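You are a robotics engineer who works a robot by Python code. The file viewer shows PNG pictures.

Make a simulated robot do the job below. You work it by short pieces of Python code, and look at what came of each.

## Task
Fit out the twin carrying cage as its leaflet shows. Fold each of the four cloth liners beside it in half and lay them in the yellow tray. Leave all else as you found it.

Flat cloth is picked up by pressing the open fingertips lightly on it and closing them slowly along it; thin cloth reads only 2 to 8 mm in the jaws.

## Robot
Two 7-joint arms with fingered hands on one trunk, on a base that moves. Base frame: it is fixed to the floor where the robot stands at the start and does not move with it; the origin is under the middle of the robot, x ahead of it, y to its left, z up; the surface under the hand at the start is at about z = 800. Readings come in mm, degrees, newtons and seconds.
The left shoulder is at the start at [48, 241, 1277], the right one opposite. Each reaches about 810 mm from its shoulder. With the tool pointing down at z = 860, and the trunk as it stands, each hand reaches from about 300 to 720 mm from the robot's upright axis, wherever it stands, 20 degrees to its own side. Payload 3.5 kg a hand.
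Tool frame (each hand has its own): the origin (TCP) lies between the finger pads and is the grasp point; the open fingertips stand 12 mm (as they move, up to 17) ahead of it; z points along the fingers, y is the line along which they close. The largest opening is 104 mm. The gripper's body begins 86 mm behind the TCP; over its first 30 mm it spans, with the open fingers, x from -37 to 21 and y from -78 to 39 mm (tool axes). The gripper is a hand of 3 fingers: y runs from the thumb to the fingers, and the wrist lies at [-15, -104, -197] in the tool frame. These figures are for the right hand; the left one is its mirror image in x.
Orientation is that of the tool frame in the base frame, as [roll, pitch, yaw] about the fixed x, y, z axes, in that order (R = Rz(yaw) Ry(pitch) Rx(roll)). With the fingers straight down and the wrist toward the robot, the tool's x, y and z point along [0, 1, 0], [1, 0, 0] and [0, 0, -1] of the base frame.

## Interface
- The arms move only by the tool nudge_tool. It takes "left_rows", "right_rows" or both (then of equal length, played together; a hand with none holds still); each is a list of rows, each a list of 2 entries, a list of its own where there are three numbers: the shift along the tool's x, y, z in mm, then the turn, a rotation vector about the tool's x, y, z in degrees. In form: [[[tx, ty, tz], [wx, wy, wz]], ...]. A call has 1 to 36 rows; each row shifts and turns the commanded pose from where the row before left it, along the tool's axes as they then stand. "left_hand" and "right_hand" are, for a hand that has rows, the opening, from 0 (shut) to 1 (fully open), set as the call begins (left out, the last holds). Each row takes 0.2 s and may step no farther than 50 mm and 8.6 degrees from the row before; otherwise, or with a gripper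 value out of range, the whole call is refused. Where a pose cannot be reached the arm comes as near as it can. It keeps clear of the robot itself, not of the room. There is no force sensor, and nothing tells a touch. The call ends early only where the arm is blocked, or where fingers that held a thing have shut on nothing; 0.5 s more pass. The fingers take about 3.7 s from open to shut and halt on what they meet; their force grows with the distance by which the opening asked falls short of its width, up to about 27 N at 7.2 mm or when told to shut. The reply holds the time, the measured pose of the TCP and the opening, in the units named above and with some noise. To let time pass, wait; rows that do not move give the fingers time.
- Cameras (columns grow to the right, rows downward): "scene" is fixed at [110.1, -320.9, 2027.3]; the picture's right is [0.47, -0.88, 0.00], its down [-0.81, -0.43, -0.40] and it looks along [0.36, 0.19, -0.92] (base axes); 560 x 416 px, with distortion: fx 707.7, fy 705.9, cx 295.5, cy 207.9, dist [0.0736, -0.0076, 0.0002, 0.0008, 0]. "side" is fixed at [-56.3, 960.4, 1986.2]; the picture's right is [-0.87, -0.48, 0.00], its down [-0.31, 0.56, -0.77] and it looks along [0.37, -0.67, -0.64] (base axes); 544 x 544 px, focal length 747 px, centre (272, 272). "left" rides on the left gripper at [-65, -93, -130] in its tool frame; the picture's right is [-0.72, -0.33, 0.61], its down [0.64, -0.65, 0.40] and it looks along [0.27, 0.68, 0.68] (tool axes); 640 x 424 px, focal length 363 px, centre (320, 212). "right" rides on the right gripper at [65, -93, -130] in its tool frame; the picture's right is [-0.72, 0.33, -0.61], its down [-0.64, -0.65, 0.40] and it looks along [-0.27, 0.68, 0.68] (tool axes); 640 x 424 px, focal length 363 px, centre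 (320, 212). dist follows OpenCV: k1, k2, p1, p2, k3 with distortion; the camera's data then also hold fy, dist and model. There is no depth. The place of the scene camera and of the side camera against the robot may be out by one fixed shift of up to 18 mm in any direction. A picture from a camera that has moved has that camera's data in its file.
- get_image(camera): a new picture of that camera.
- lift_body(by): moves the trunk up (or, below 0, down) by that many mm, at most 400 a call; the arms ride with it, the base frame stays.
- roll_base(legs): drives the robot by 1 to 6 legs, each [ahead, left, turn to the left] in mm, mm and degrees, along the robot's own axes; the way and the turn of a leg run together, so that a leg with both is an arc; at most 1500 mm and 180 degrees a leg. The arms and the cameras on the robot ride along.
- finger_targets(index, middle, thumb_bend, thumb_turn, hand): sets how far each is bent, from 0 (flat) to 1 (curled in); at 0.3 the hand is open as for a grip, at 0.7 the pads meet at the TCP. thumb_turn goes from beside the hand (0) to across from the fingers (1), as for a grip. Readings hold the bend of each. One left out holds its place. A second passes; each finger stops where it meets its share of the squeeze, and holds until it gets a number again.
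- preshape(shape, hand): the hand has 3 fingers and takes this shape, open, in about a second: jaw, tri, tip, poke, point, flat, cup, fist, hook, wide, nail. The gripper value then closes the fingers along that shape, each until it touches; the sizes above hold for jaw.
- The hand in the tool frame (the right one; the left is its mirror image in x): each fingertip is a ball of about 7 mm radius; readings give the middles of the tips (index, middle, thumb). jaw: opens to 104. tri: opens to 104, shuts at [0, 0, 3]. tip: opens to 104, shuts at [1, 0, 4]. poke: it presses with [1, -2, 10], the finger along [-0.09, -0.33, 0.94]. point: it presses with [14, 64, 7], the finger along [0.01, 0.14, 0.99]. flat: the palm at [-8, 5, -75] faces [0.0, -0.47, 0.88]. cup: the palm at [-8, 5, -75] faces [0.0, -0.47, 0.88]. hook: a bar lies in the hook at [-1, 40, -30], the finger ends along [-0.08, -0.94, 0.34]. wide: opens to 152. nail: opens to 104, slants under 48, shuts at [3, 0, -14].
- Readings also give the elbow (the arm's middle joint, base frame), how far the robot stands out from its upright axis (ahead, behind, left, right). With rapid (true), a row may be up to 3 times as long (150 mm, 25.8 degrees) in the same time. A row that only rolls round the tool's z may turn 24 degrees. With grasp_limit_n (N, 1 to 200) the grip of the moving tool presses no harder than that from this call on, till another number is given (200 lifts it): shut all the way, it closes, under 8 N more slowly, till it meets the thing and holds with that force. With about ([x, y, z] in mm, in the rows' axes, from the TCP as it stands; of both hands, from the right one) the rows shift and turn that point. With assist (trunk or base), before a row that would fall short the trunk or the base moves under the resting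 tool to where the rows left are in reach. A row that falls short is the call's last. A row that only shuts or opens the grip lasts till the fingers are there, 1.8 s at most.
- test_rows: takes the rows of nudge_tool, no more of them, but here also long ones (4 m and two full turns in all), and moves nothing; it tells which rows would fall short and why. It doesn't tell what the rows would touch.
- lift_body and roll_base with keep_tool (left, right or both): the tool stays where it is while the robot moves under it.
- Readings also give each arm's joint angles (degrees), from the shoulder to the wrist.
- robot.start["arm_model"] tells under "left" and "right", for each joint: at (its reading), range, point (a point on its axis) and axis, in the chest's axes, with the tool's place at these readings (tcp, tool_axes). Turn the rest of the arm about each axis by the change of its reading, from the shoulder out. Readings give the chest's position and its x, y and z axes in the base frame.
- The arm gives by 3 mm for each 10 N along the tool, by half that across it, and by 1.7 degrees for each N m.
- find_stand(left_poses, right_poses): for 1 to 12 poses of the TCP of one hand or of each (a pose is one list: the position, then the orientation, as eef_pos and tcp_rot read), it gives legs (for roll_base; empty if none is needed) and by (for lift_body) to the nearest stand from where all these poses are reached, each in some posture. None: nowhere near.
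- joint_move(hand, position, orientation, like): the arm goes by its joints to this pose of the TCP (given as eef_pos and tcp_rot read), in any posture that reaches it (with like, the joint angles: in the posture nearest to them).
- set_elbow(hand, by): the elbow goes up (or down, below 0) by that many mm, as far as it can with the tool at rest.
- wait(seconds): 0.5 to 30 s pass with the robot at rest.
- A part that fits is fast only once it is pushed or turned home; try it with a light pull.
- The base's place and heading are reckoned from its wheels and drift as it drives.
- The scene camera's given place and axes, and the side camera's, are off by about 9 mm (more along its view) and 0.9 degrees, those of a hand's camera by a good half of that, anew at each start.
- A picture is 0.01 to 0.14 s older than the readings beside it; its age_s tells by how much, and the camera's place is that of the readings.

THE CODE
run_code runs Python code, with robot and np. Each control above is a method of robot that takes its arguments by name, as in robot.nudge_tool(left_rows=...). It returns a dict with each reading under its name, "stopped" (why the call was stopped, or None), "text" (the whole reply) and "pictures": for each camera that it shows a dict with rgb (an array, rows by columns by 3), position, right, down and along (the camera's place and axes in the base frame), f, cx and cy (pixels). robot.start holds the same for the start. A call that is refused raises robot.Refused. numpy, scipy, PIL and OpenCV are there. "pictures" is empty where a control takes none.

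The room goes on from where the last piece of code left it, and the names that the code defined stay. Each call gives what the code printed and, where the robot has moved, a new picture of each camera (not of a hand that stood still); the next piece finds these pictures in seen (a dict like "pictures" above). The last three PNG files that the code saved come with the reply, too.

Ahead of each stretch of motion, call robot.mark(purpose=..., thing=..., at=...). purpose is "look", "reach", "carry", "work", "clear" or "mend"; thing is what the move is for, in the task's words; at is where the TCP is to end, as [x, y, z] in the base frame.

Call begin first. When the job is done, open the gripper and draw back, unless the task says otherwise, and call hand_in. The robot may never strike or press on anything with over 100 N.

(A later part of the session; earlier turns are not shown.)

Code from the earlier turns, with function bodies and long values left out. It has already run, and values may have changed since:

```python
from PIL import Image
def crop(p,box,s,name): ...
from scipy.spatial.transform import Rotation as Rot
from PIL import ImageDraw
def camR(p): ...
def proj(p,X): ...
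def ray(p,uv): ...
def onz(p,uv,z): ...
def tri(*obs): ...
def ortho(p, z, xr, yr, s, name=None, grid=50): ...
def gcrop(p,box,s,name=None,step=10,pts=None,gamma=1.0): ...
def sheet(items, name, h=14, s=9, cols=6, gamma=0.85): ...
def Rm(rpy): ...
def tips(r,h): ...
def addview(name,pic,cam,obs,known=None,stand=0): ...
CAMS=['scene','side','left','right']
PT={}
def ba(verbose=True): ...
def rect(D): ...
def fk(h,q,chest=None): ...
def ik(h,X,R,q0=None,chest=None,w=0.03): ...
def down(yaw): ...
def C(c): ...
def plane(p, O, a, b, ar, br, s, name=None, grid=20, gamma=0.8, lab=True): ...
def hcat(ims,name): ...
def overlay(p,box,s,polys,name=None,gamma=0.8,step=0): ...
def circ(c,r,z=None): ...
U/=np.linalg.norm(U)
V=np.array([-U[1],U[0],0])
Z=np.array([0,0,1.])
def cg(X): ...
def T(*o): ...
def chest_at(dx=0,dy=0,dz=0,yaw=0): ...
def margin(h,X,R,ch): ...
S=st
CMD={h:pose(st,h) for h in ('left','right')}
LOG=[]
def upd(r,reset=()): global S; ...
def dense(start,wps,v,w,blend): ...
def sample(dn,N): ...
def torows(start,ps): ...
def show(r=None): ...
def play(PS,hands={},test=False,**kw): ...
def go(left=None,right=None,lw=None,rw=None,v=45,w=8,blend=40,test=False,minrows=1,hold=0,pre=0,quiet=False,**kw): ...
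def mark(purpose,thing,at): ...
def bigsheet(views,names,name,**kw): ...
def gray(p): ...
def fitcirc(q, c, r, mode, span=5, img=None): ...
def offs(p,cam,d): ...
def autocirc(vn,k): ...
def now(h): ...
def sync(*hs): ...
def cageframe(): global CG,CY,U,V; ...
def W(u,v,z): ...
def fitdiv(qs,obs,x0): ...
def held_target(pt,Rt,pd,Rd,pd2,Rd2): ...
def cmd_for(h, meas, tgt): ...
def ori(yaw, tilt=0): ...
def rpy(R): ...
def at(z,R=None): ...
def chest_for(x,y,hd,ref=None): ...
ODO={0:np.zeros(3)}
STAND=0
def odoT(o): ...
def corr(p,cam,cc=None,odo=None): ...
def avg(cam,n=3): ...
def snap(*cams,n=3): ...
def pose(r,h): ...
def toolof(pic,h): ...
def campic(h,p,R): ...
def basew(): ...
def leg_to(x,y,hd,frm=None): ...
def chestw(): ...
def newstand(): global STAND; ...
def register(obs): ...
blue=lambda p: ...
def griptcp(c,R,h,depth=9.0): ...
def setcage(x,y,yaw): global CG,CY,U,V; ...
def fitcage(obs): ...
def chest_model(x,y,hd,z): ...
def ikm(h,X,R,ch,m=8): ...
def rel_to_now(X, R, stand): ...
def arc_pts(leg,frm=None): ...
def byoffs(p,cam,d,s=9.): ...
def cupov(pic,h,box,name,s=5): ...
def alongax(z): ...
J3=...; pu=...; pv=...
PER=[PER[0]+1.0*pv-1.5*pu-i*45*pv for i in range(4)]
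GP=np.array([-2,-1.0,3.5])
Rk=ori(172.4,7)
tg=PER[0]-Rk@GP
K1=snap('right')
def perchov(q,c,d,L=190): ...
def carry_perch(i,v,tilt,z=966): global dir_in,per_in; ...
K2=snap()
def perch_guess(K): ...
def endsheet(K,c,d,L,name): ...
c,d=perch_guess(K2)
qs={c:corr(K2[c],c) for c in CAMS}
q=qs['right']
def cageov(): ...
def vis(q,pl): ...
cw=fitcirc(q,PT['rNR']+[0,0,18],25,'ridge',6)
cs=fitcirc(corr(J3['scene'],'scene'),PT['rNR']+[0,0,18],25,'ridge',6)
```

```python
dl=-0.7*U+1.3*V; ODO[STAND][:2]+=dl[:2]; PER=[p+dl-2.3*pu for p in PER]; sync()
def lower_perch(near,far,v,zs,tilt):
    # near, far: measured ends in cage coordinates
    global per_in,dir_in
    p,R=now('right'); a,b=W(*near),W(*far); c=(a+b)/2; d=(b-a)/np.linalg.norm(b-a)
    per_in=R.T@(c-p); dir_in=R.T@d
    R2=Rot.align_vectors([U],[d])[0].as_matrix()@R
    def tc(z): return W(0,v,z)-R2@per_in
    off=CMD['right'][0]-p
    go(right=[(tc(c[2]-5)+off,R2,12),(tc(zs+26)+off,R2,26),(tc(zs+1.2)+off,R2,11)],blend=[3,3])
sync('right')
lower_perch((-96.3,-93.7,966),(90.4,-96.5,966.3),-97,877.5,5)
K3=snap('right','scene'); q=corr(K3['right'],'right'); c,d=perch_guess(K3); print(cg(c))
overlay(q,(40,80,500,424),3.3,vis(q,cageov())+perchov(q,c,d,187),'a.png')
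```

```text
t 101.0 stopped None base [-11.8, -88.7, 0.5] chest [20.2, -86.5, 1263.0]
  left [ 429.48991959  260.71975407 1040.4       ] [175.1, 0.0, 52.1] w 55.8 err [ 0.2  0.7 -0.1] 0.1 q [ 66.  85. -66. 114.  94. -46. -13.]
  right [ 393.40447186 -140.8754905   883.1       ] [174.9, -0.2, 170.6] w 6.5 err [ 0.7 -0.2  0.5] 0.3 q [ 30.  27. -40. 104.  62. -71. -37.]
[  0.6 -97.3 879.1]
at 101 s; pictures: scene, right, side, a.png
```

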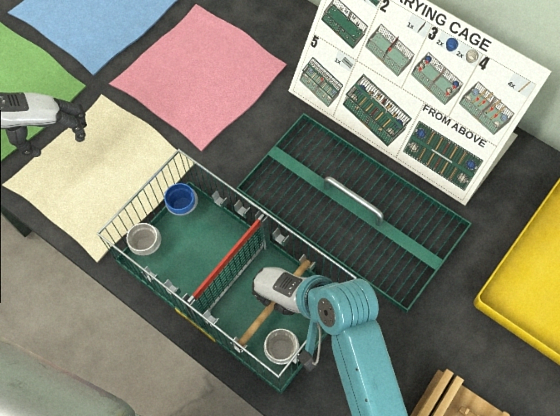

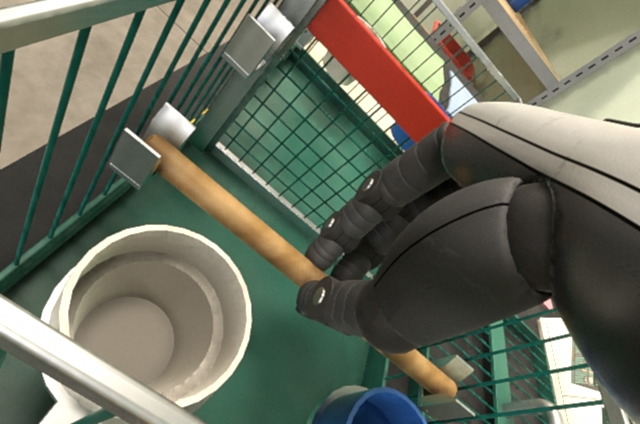

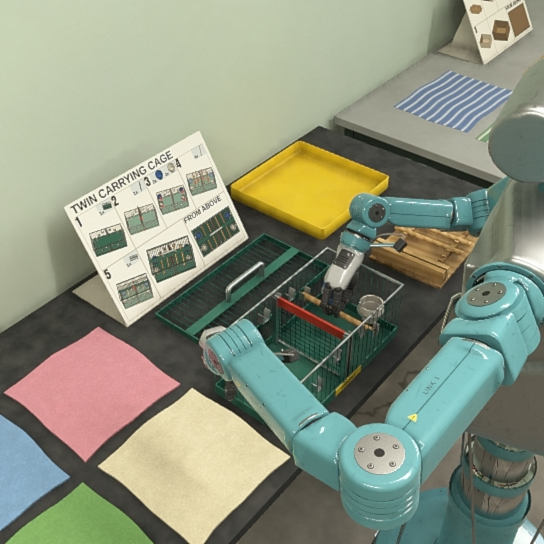

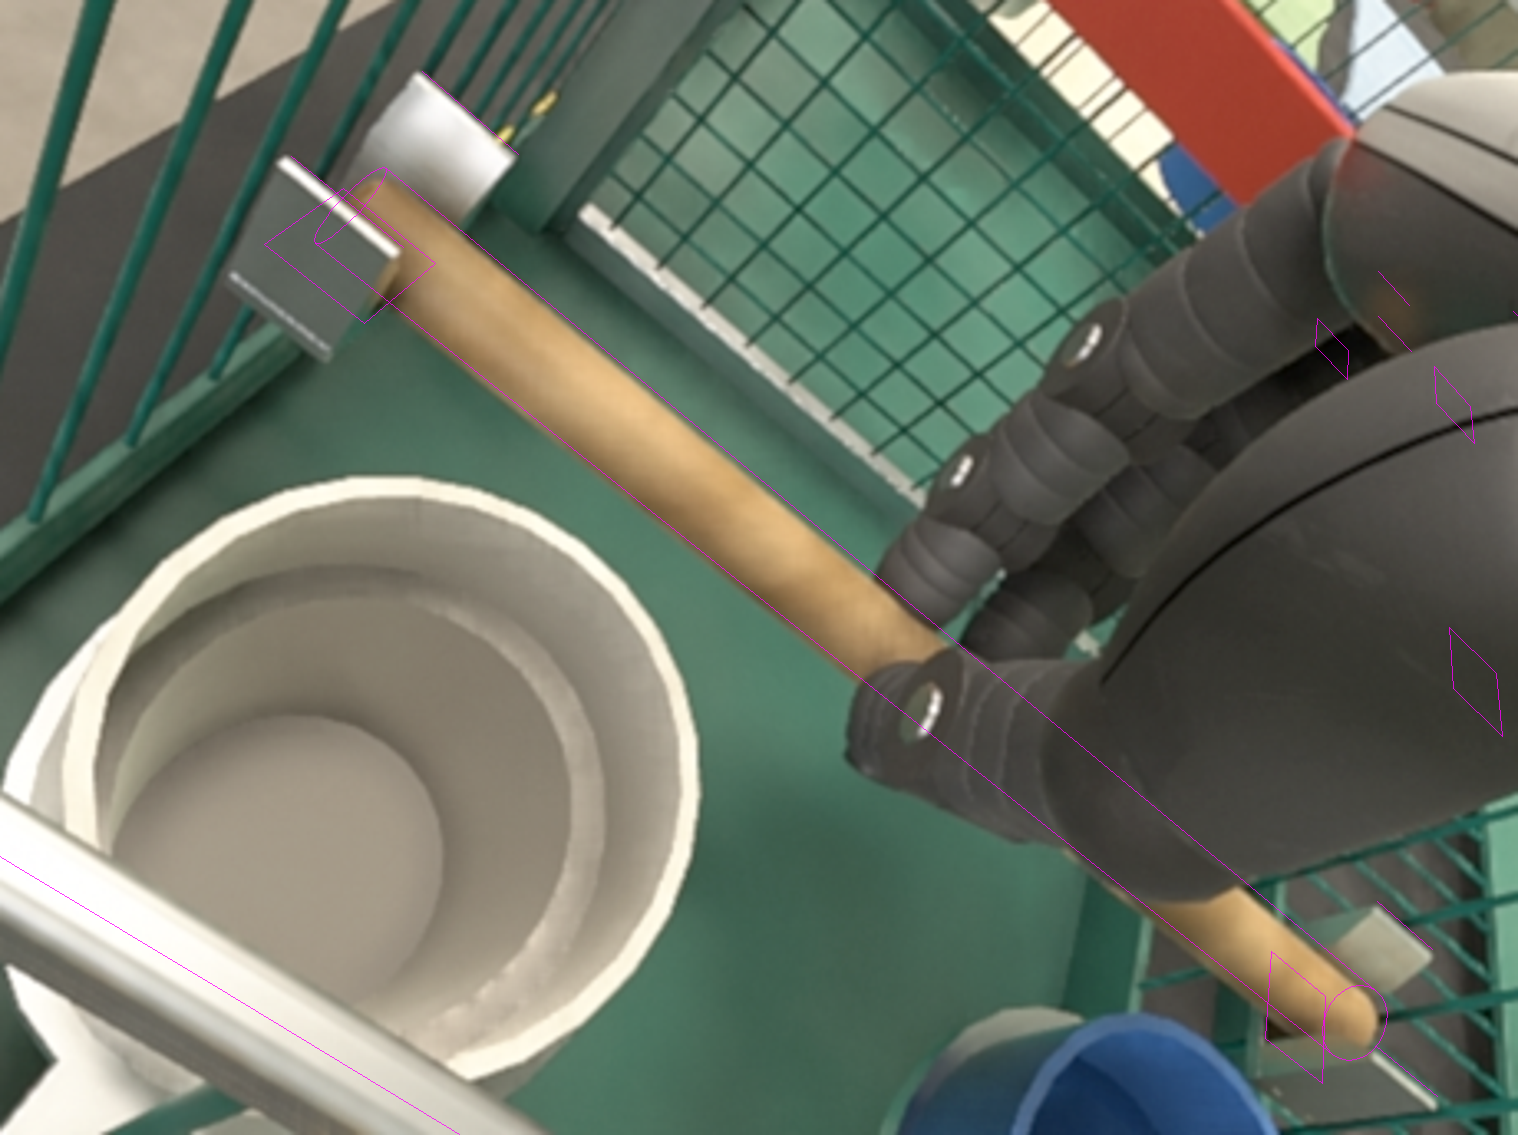

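```python
def release_and_pick(i,back=0):
    p,R=CMD['right']
    mark('clear','perch',p+[0,0,110])
    go(right=[],rw=20,minrows=3,quiet=True)
    tg=PER[i]-Rk@GP
    wp=[(p+[0,0,15],R,16),(np.r_[p[:2],1000]+back*V,R),(tg+[10,40,165],Rk),(tg+40*Z,Rk),(tg,Rk,22)]
    r=go(right=wp,test=True,blend=[5,35,70,15]); assert 'every row' in r['text']
    dn_=dense(CMD['right'],wp,45,8,[5,35,70,15]); ps=sample(dn_,int(np.ceil(dn_[1][-1])))
    k=next(j for j,x in enumerate(ps) if x[0][2]>975)+1
    mark('reach','perch',tg)
    go(right=wp,blend=[5,35,70,15],rw=26,quiet=True)
    go(right=[],rw=0,grasp_limit_n=12,minrows=2); print(S['right_fingertips'])
    assert S['right_width']>3
release_and_pick(1)
carry_perch(1,97,0)
K2=snap(); c,d=perch_guess(K2); endsheet(K2,c,d,187,'a.png'); print(cg(c-d*93.5),cg(c+d*93.5))
q=corr(K2['right'],'right'); overlay(q,(0,0,480,424),3,vis(q,cageov()),'b.png')
```

```text
17 rows: every row is in reach
right fingertips at the last pose, as now bent (base frame): [[322.0, -529.0, 832.0], [338.0, -531.0, 832.0], [323.0, -563.0, 829.0]]
t 108.0 stopped None base [-11.8, -88.7, 0.5] chest [20.0, -86.0, 1263.4]
  left [ 429.29110105  261.12034262 1040.2       ] [175.1, 0.0, 52.1] w 55.8 err [ 0.   1.1 -0.3] 0.1 q [ 66.  85. -66. 114.  94. -46. -13.]
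  right [ 322.21445468 -543.96713201  834.6       ] [172.9, 0.4, 172.8] w 7.2 err [2.2 0.9 1. ] 0.5 q [   4.   53.    4.   70.   98.  -90. -105.]
[[5.0, 10.0, 3.8], [-11.4, 9.9, 3.3], [0.3, -9.3, 3.4]]
19 rows: every row is in reach
right fingertips at the last pose, as now bent (base frame): [[427.0, 61.0, 966.0], [443.0, 59.0, 966.0], [428.0, 41.0, 967.0]]
STOPPED time: 109.5
left_eef_pos: [430.6, 259.2, 1040.0]
left_tcp_rot: [175.1, 0.0, 52.1]
left_width: 55.8
left_shape: jaw
left_bend: [0.49, 0.48, 0.47, 1.0]
left_fingertips: [[-5.7, 35.2, 5.3], [11.2, 35.0, 5.0], [0.8, -35.3, 2.5]]
left_joint angles: [66.4, 84.5, -66.4, 114.3, 94.3, -45.6, -13.1]
left_elbow: [87.0, 453.0, 1246.0]
right_eef_pos: [338.4, -486.2, 987.2]
right_tcp_rot: [173.9, 0.0, 172.6]
right_width: 0.0
right_shape: jaw
right_bend: [0.71, 0.71, 0.7, 1.0]
right_fingertips: [[6.6, 4.9, 4.9], [-10.9, 1.6, 2.5], [0.0, -4.2, 1.6]]
right_joint angles: [-1.4, 63.6, 14.5, 99.3, 107.1, -90.9, -75.3]
right_elbow: [60.0, -600.0, 1132.0]
right joints allow a turn about the tool's z of: [210.0, -120.0]
trunk travel left (down, up): [-358.0, 396.0]
robot x, y, heading: [-11.8, -88.7, 0.5]
stands out: [510.0, 240.0, 600.0, 600.0]
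chest position: [20.2, -86.2, 1263.9]
chest axes: [[0.9962, 0.013, -0.0858], [-0.013, 0.9999, -0.0002], [0.0858, 0.0013, 0.9963]]
stopped in row 6 (right hand): the held thing left the tool; the commanded pose is now the measured one
t 109.5 stopped stopped in row 6 (right hand): the held thing left the tool; the commanded pose is now the measured one base [-11.8, -88.7, 0.5] chest [20.2, -86.2, 1263.9]
  left [ 429.5908046   261.01945762 1040.        ] [175.1, 0.0, 52.1] w 55.8 err [ 0.3  1.  -0.5] 0.1 q [ 66.  84. -66. 114.  94. -46. -13.]
  right [ 335.19119112 -484.10517154  987.2       ] [173.9, 0.0, 172.6] w 0.0 err [ -93.3 -535.8   17. ] 6.8 q [ -1.  64.  14.  99. 107. -91. -75.]
Traceback (most recent call last):
  File "code61", line 16, in <module>
    carry_perch(1,97,0)
    ~~~~~~~~~~~^^^^^^^^
  File "code58", line 10, in carry_perch
    go(right=wp,blend=[10,70,15])
    ~~^^^^^^^^^^^^^^^^^^^^^^^^^^^
  File "code13", line 72, in go
    r=play(PS,{'left':lw,'right':rw},test=test,**kw)
  File "code13", line 64, in play
    raise RuntimeError('stopped: %s'%r['stopped'])
RuntimeError: stopped: stopped in row 6 (right hand): the held thing left the tool; the commanded pose is now the measured one
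at 109 s; pictures: scene, right, side
```

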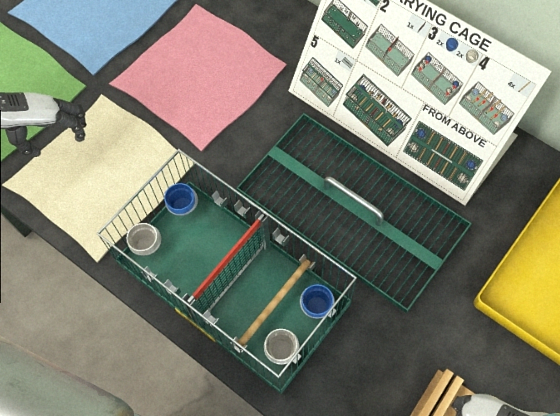

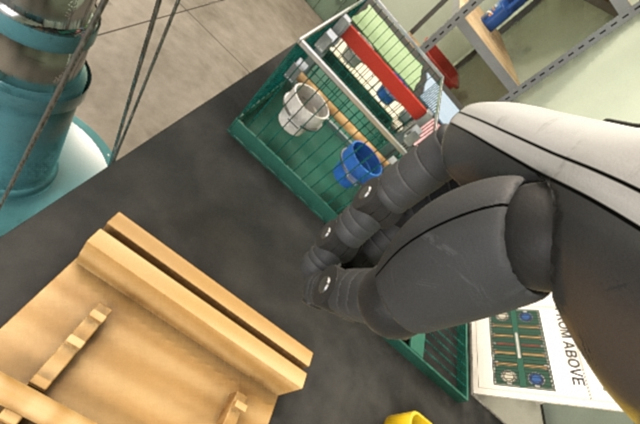

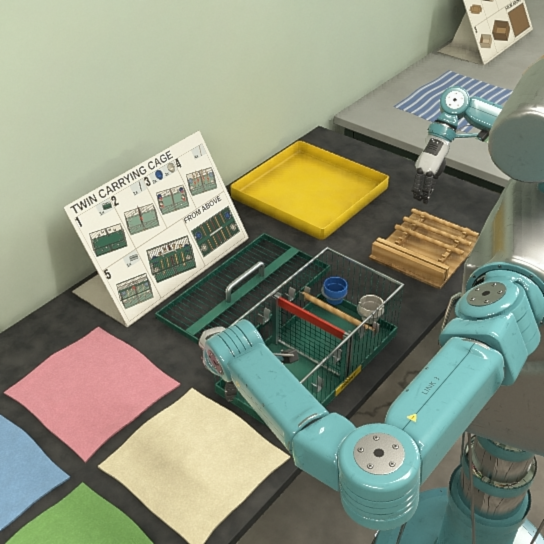

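```python
sync('right')
K4=snap('right','side','scene')
hcat([plane(corr(P_,c),PER[0],-pv,-pu,(-70,160),(-120,120),2.4,grid=20) for P_,c in((K4['right'],'right'),(K4['side'],'side'),(K1['right'],'right'))],'a.png')
ims=[]
for z in (826,828,830,832):
    ims.append(Image.fromarray(np.vstack([np.array(plane(corr(P_,'right'),np.r_[PER[0][:2],z],-pv,-pu,(-15,60),(25,55),5.4,grid=5)) for P_ in(J3['right'],K1['right'])]+[np.array(plane(corr(J3['side'],'side'),np.r_[PER[0][:2],z],-pv,-pu,(-15,60),(25,55),5.4,grid=5))])))
hcat(ims,'b.png')
```

```text
at 109 s; pictures: a.png, b.png
```

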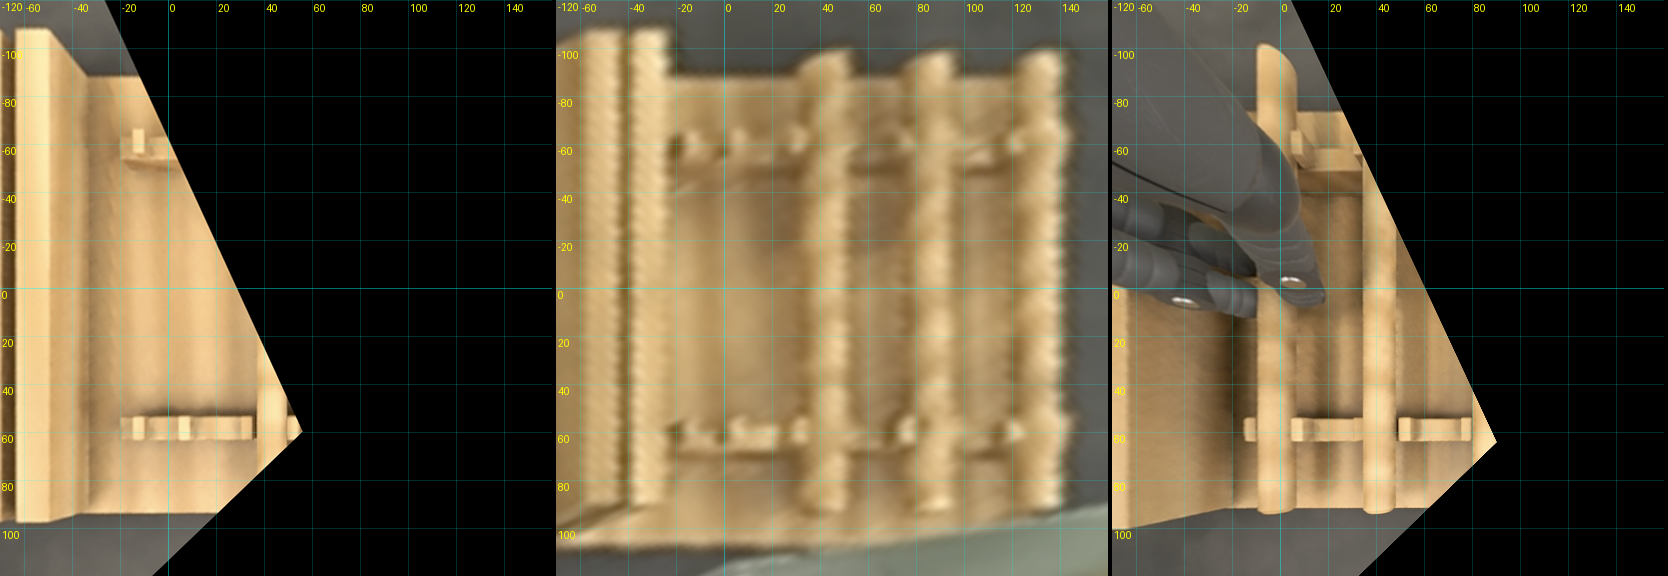

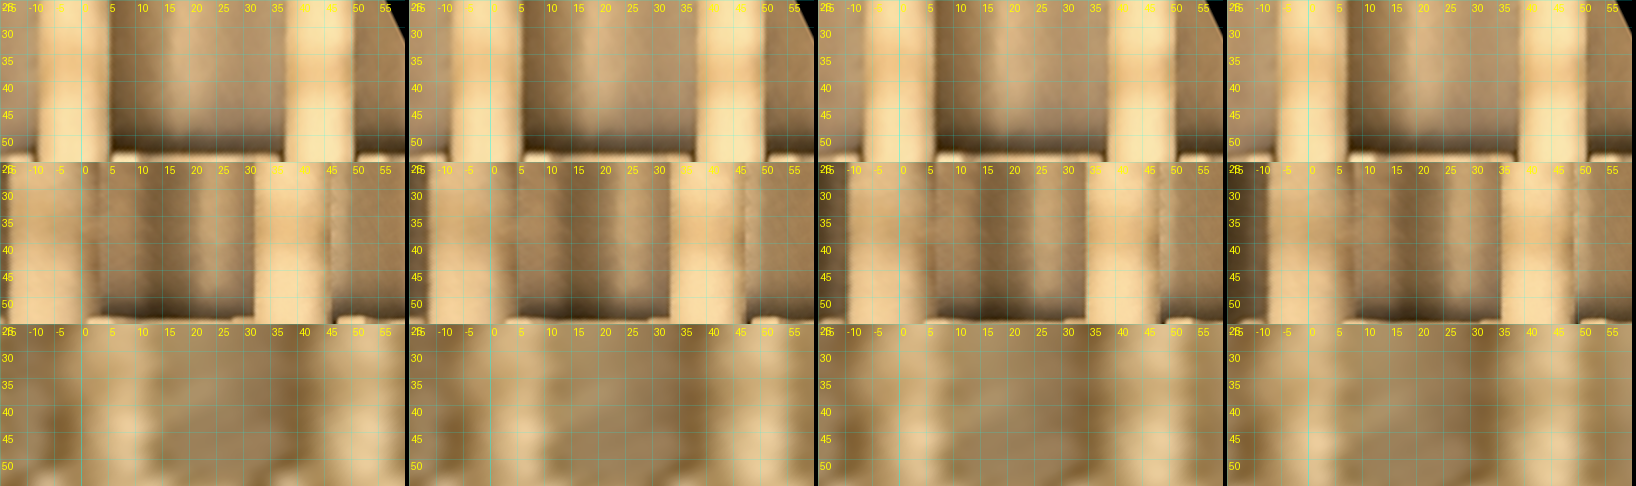

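```python
def ballov(q,X,r=7):
    d=X-q['position']; d/=np.linalg.norm(d); a=np.cross(d,Z); a/=np.linalg.norm(a); b=np.cross(d,a); t=np.linspace(0,2*np.pi,30)
    return X+r*(np.cos(t)[:,None]*a+np.sin(t)[:,None]*b)
q=corr(K3['right'],'right'); p,R=toolof(K3['right'],'right')
T_=p+np.array([[6.2,11.5,3.9],[-10.8,12.4,3.1],[0.2,-9.6,2.2]])@R.T
i1=overlay(q,(270,200,400,340),6,[ballov(q,X) for X in T_],gamma=0.6)
q=corr(K4['right'],'right'); T_=tips(S,'right')
i2=overlay(q,(270,200,400,340),6,[ballov(q,X) for X in T_],gamma=0.6)
hcat([i1,i2],'a.png')
for r in LOG[-6:]: print(r['time'],r['right_eef_pos'],r['right_width'],r['right_bend'],r['right_fingertips'])
```

```text
99.2 [392.5, -140.0, 970.4] 6.5 [0.67, 0.67, 0.67, 1.0] [[6.2, 11.5, 3.9], [-10.4, 10.1, 4.3], [0.6, -10.1, 2.1]]
101.0 [395.6, -142.8, 883.1] 6.5 [0.67, 0.67, 0.68, 1.0] [[5.6, 9.8, 3.5], [-10.4, 10.1, 4.3], [-0.7, -10.2, 2.6]]
102.5 [395.6, -142.8, 883.0] 19.8 [0.63, 0.62, 0.62, 1.0] [[6.2, 16.8, 3.9], [-11.5, 16.8, 3.3], [-0.3, -17.4, 4.2]]
106.4 [325.0, -546.6, 833.8] 25.9 [0.61, 0.6, 0.6, 1.0] [[6.8, 20.2, 4.2], [-11.2, 19.8, 4.1], [-1.0, -20.7, 3.1]]
108.0 [325.6, -546.1, 834.6] 7.2 [0.68, 0.67, 0.67, 1.0] [[5.0, 10.0, 3.8], [-11.4, 9.9, 3.3], [0.3, -9.3, 3.4]]
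109.5 [338.4, -486.2, 987.2] 0.0 [0.71, 0.71, 0.7, 1.0] [[6.6, 4.9, 4.9], [-10.9, 1.6, 2.5], [0.0, -4.2, 1.6]]
at 109 s; pictures: a.png
```

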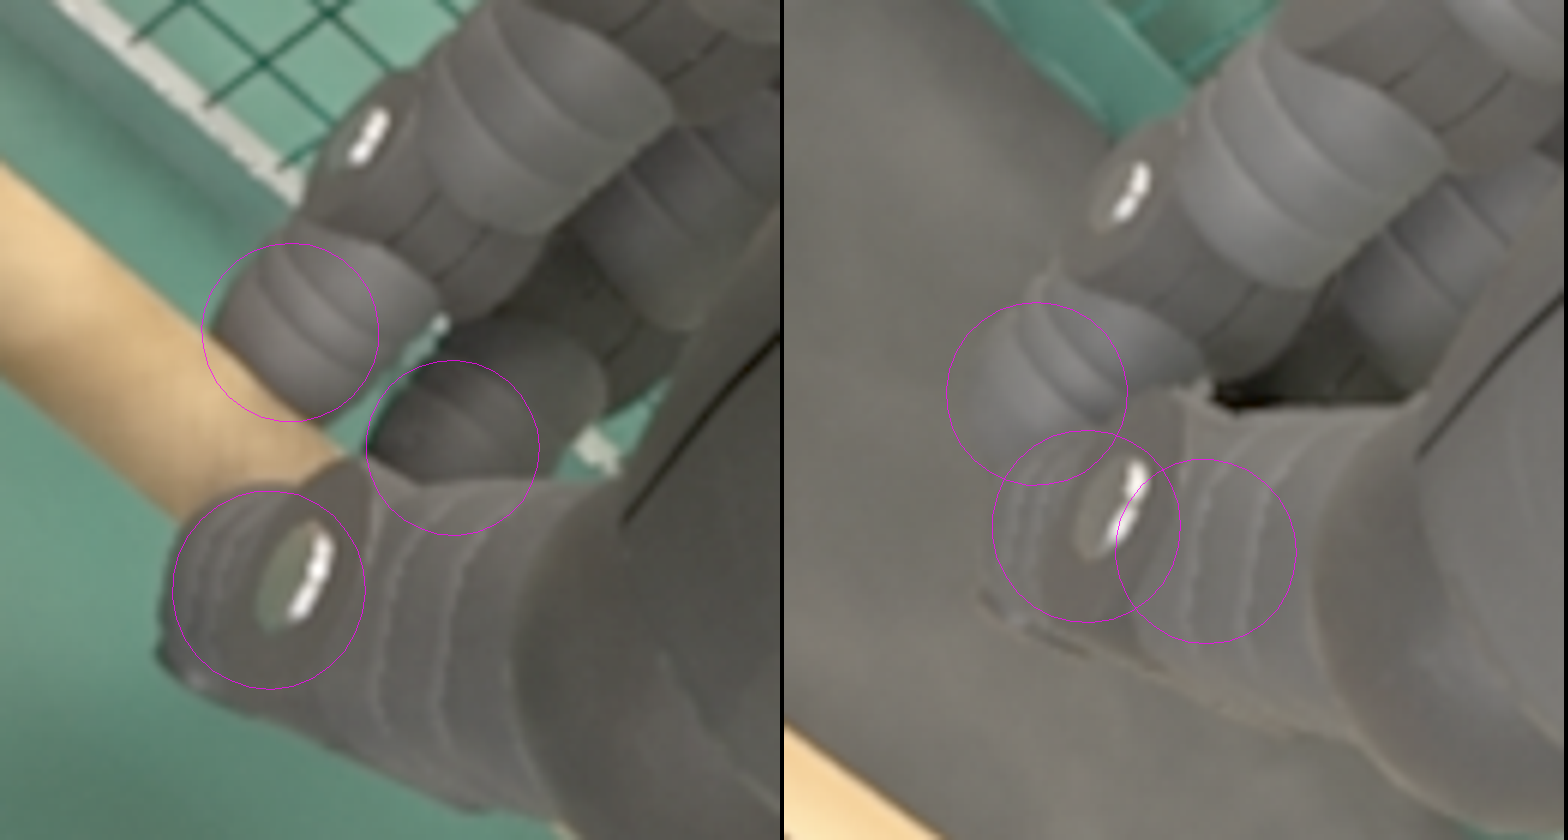

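```python
PER=[np.r_[p[:2],827.7]+2.6*pv for p in PER]; PER[1]=PER[1]-0.6*pv
Rk=ori(172.4,3); GP=np.array([-2,0,3.5])
tg=PER[1]-Rk@GP
mark('mend','perch',tg)
go(right=[(tg+32*Z,Rk)],rw=28,minrows=6)
K5=snap('right')
ims=[]
for z in (825,827,829,831):
    ims.append(Image.fromarray(np.vstack([np.array(plane(corr(P_,'right'),np.r_[PER[1][:2],z],-pv,-pu,(-20,55),(35,100),5.4,grid=5)) for P_ in(K4['right'],K5['right'])])))
hcat(ims,'b.png')
q=corr(K5['right'],'right'); overlay(q,(0,110,500,424),3,perchov(q,PER[1],pu,187)+perchov(q,PER[2],pu,187),'a.png')
```

```text
t 111.2 stopped None base [-11.8, -88.7, 0.5] chest [20.0, -86.4, 1264.0]
  left [ 429.39021518  260.82004878 1040.4       ] [175.1, 0.0, 52.1] w 55.8 err [ 0.1  0.8 -0.1] 0.1 q [ 66.  84. -66. 114.  94. -46. -13.]
  right [ 320.11475897 -543.86093439  863.2       ] [177.0, 0.1, 172.6] w 27.0 err [-0.1 -0.2  0. ] 0.1 q [ -1.  57.   6.  79.  98. -88. -97.]
at 111 s; pictures: scene, right, side, b.png, a.png
```

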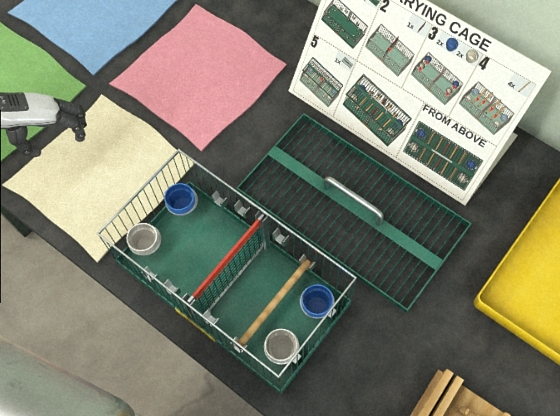

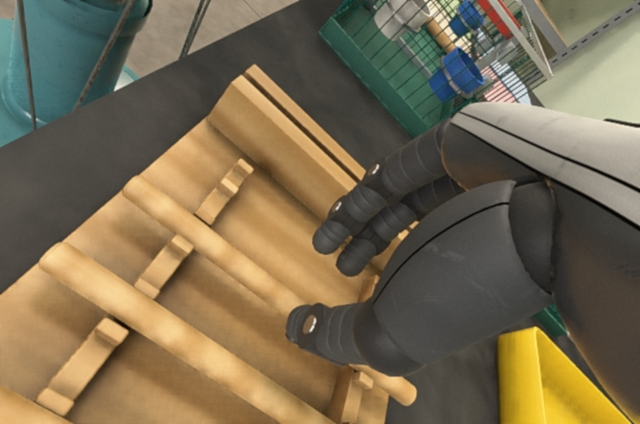

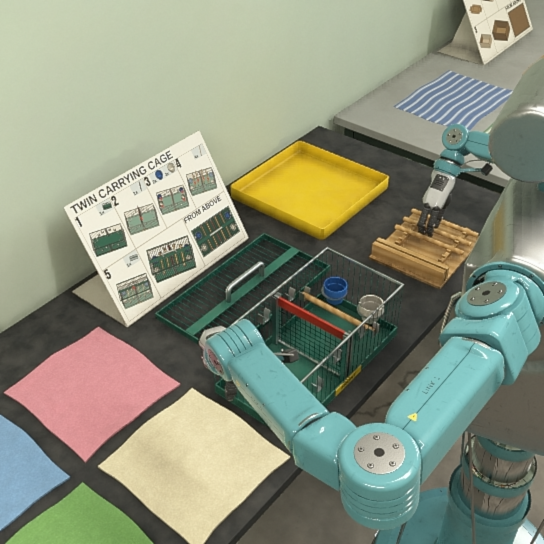

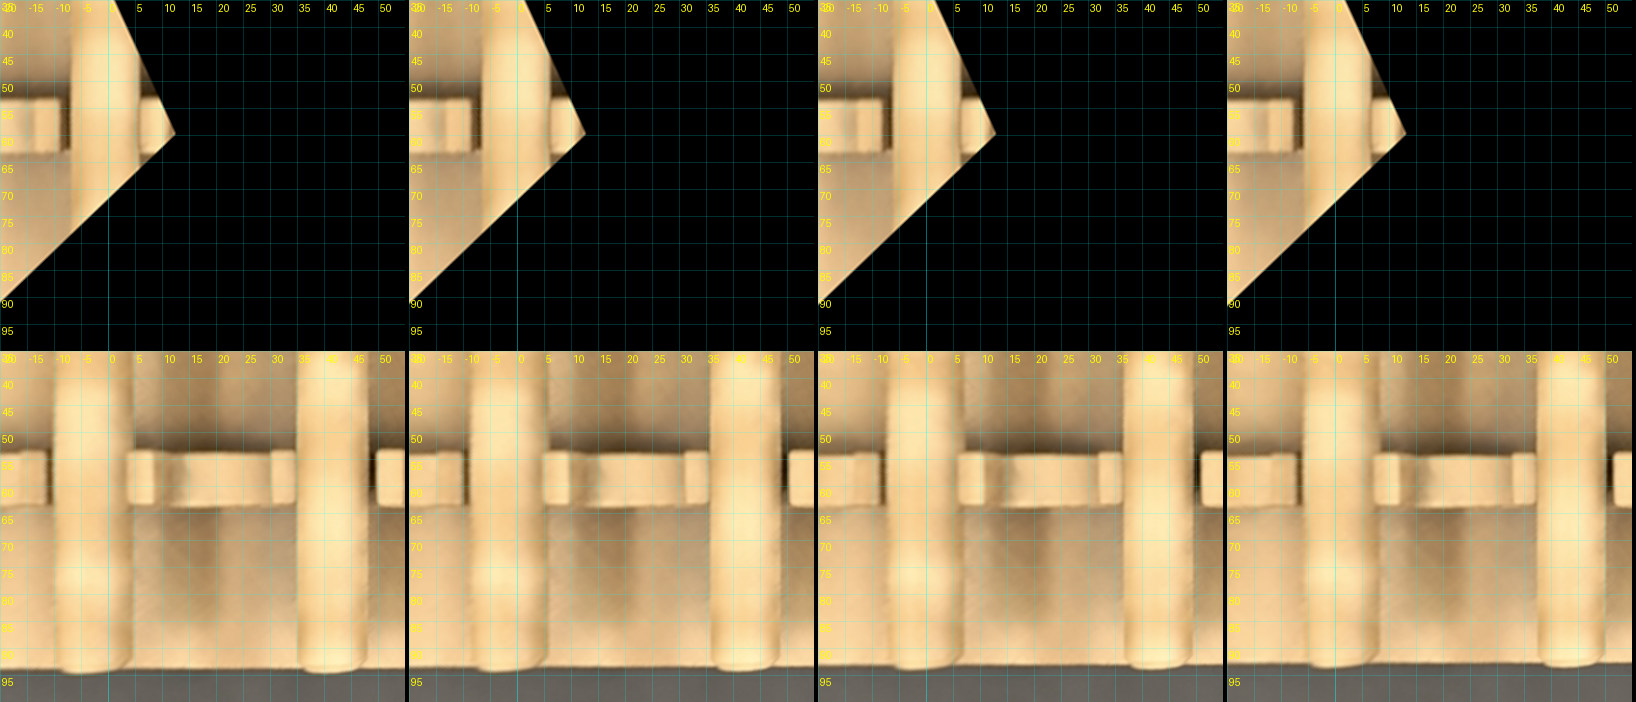

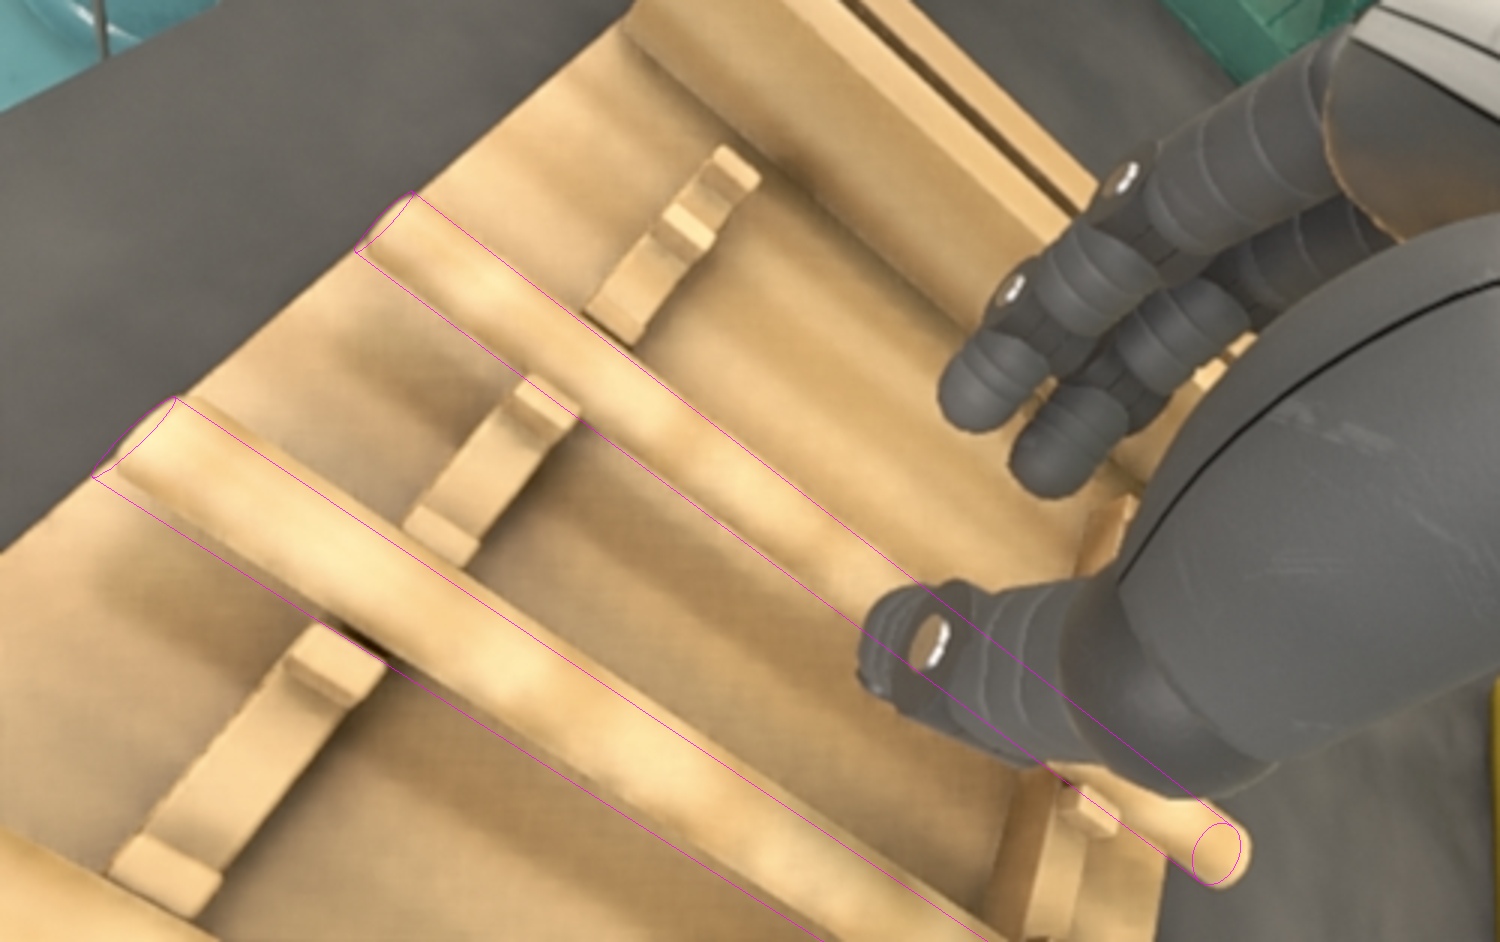

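```python
PER=[np.r_[p[:2],829.5] for p in PER]; PER[2]=PER[2]+1.7*pv; PER[3]=PER[3]+1.7*pv
GP=np.array([-2,-0.3,2.0])
tg=PER[1]-Rk@GP
go(right=[(tg,Rk,20)],quiet=True)
go(right=[],rw=0,grasp_limit_n=14,minrows=2); print(S['right_fingertips'])
K6=snap('right'); q=corr(K6['right'],'right')
overlay(q,(100,110,500,424),3.6,perchov(q,PER[1],pu,187)+[ballov(q,X) for X in tips(S,'right')],'a.png')
```

```text
t 113.8 stopped None base [-11.8, -88.7, 0.5] chest [20.0, -86.3, 1264.0]
  left [ 429.39021518  260.82004878 1040.3       ] [175.1, 0.0, 52.1] w 55.8 err [ 0.1  0.8 -0.2] 0.1 q [ 66.  84. -66. 114.  94. -46. -13.]
  right [ 320.11800557 -542.76093918  832.1       ] [177.0, 0.1, 172.7] w 6.5 err [-0.2  0.5  0.6] 0.2 q [   2.   54.    3.   74.   95.  -87. -101.]
[[6.3, 9.8, 4.0], [-11.0, 10.6, 5.2], [0.1, -11.1, 2.8]]
at 114 s; pictures: scene, right, side, a.png
```

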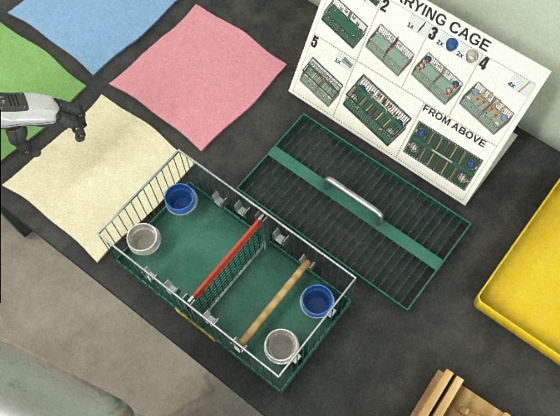

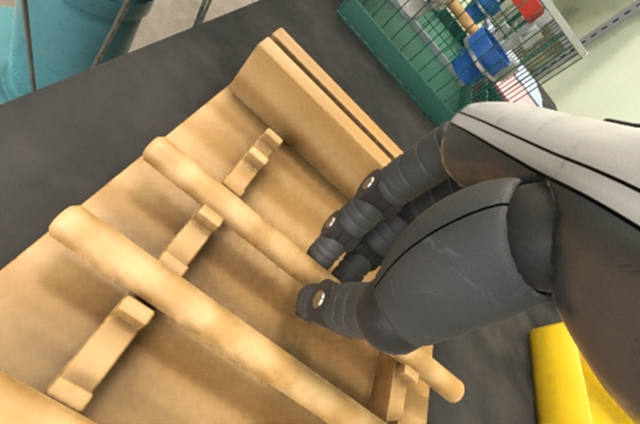

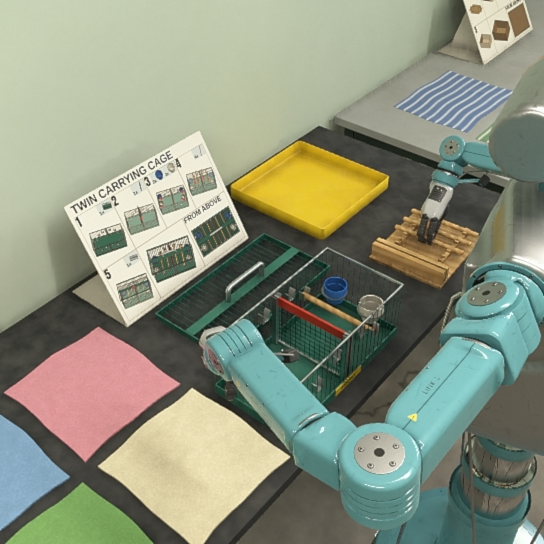

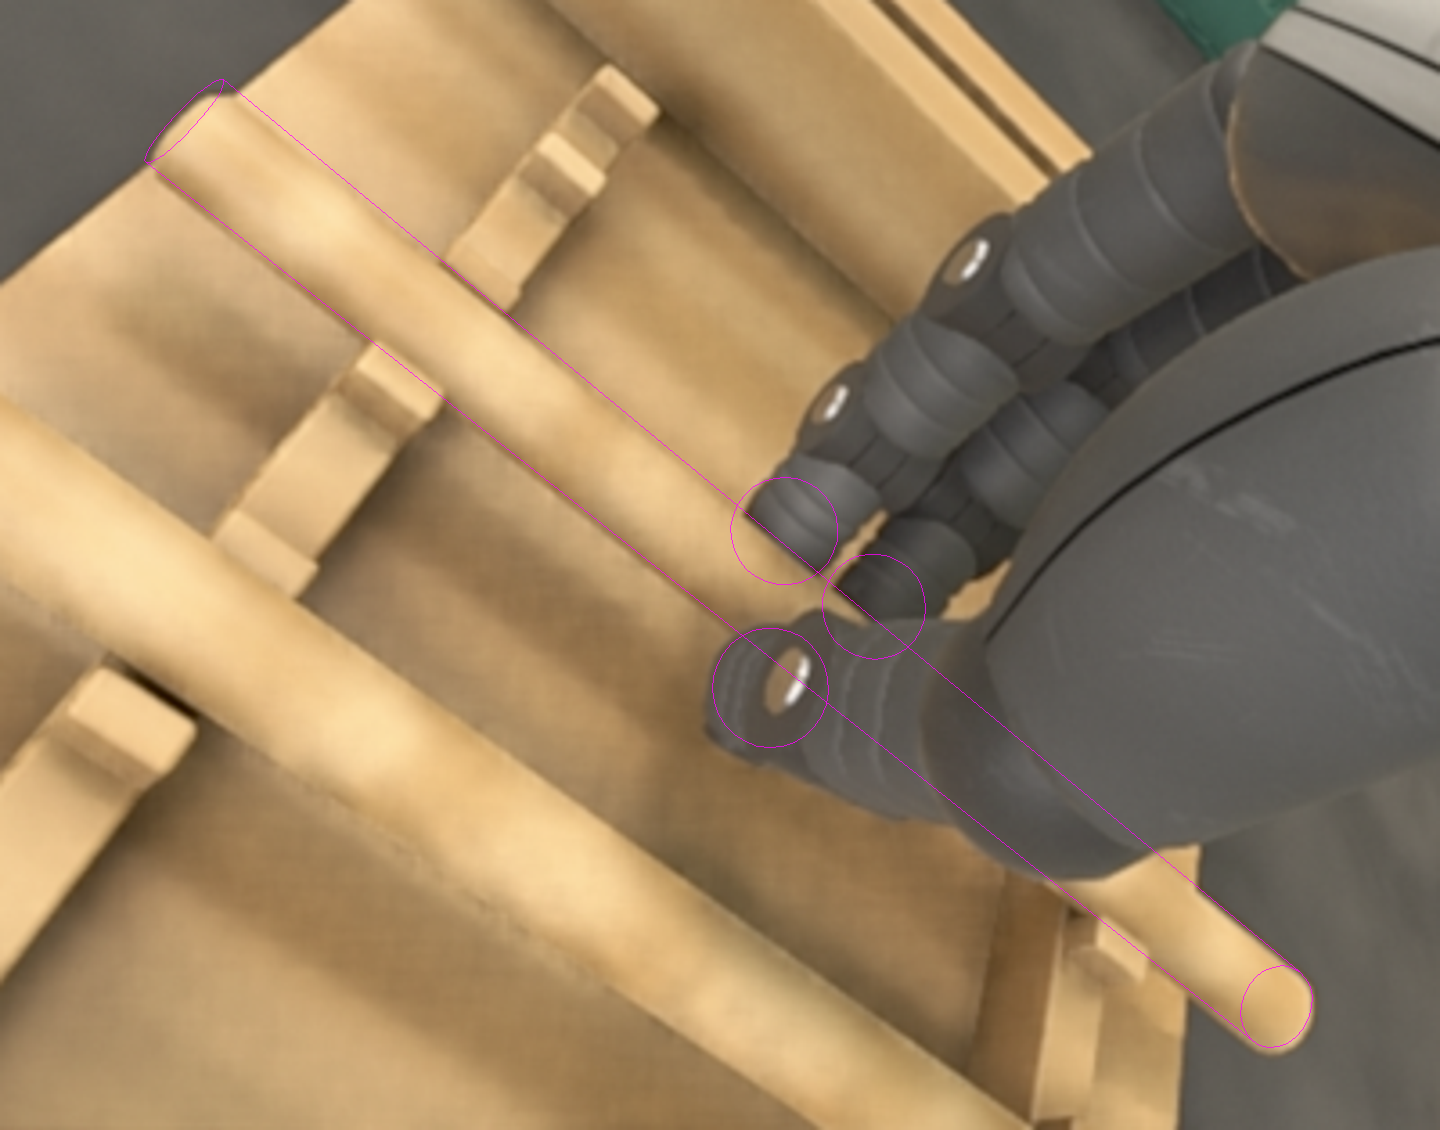

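```python
carry_perch(1,97,0)
K2=snap(); c,d=perch_guess(K2); endsheet(K2,c,d,187,'a.png'); print(cg(c-d*93.5),cg(c+d*93.5))
q=corr(K2['right'],'right'); overlay(q,(0,0,480,424),3,vis(q,cageov()),'b.png')
```

```text
19 rows: every row is in reach
right fingertips at the last pose, as now bent (base frame): [[424.0, 60.0, 964.0], [441.0, 58.0, 963.0], [426.0, 38.0, 965.0]]
t 118.0 stopped None base [-11.8, -88.7, 0.5] chest [20.0, -86.5, 1263.8]
  left [ 429.38962488  260.62004965 1040.2       ] [175.1, 0.0, 52.1] w 55.8 err [ 0.1  0.6 -0.3] 0.1 q [ 66.  84. -66. 114.  94. -46. -13.]
  right [425.87189785  51.32952049 968.        ] [-180.0, -0.2, 169.8] w 5.4 err [-0.1  0.7 -0.2] 0.2 q [ 58.  -1. -59.  81.  55. -73. -14.]
[-93.9  97.4 966. ] [ 93.1  97.4 965.2]
at 118 s; pictures: scene, right, side, a.png, b.png
```

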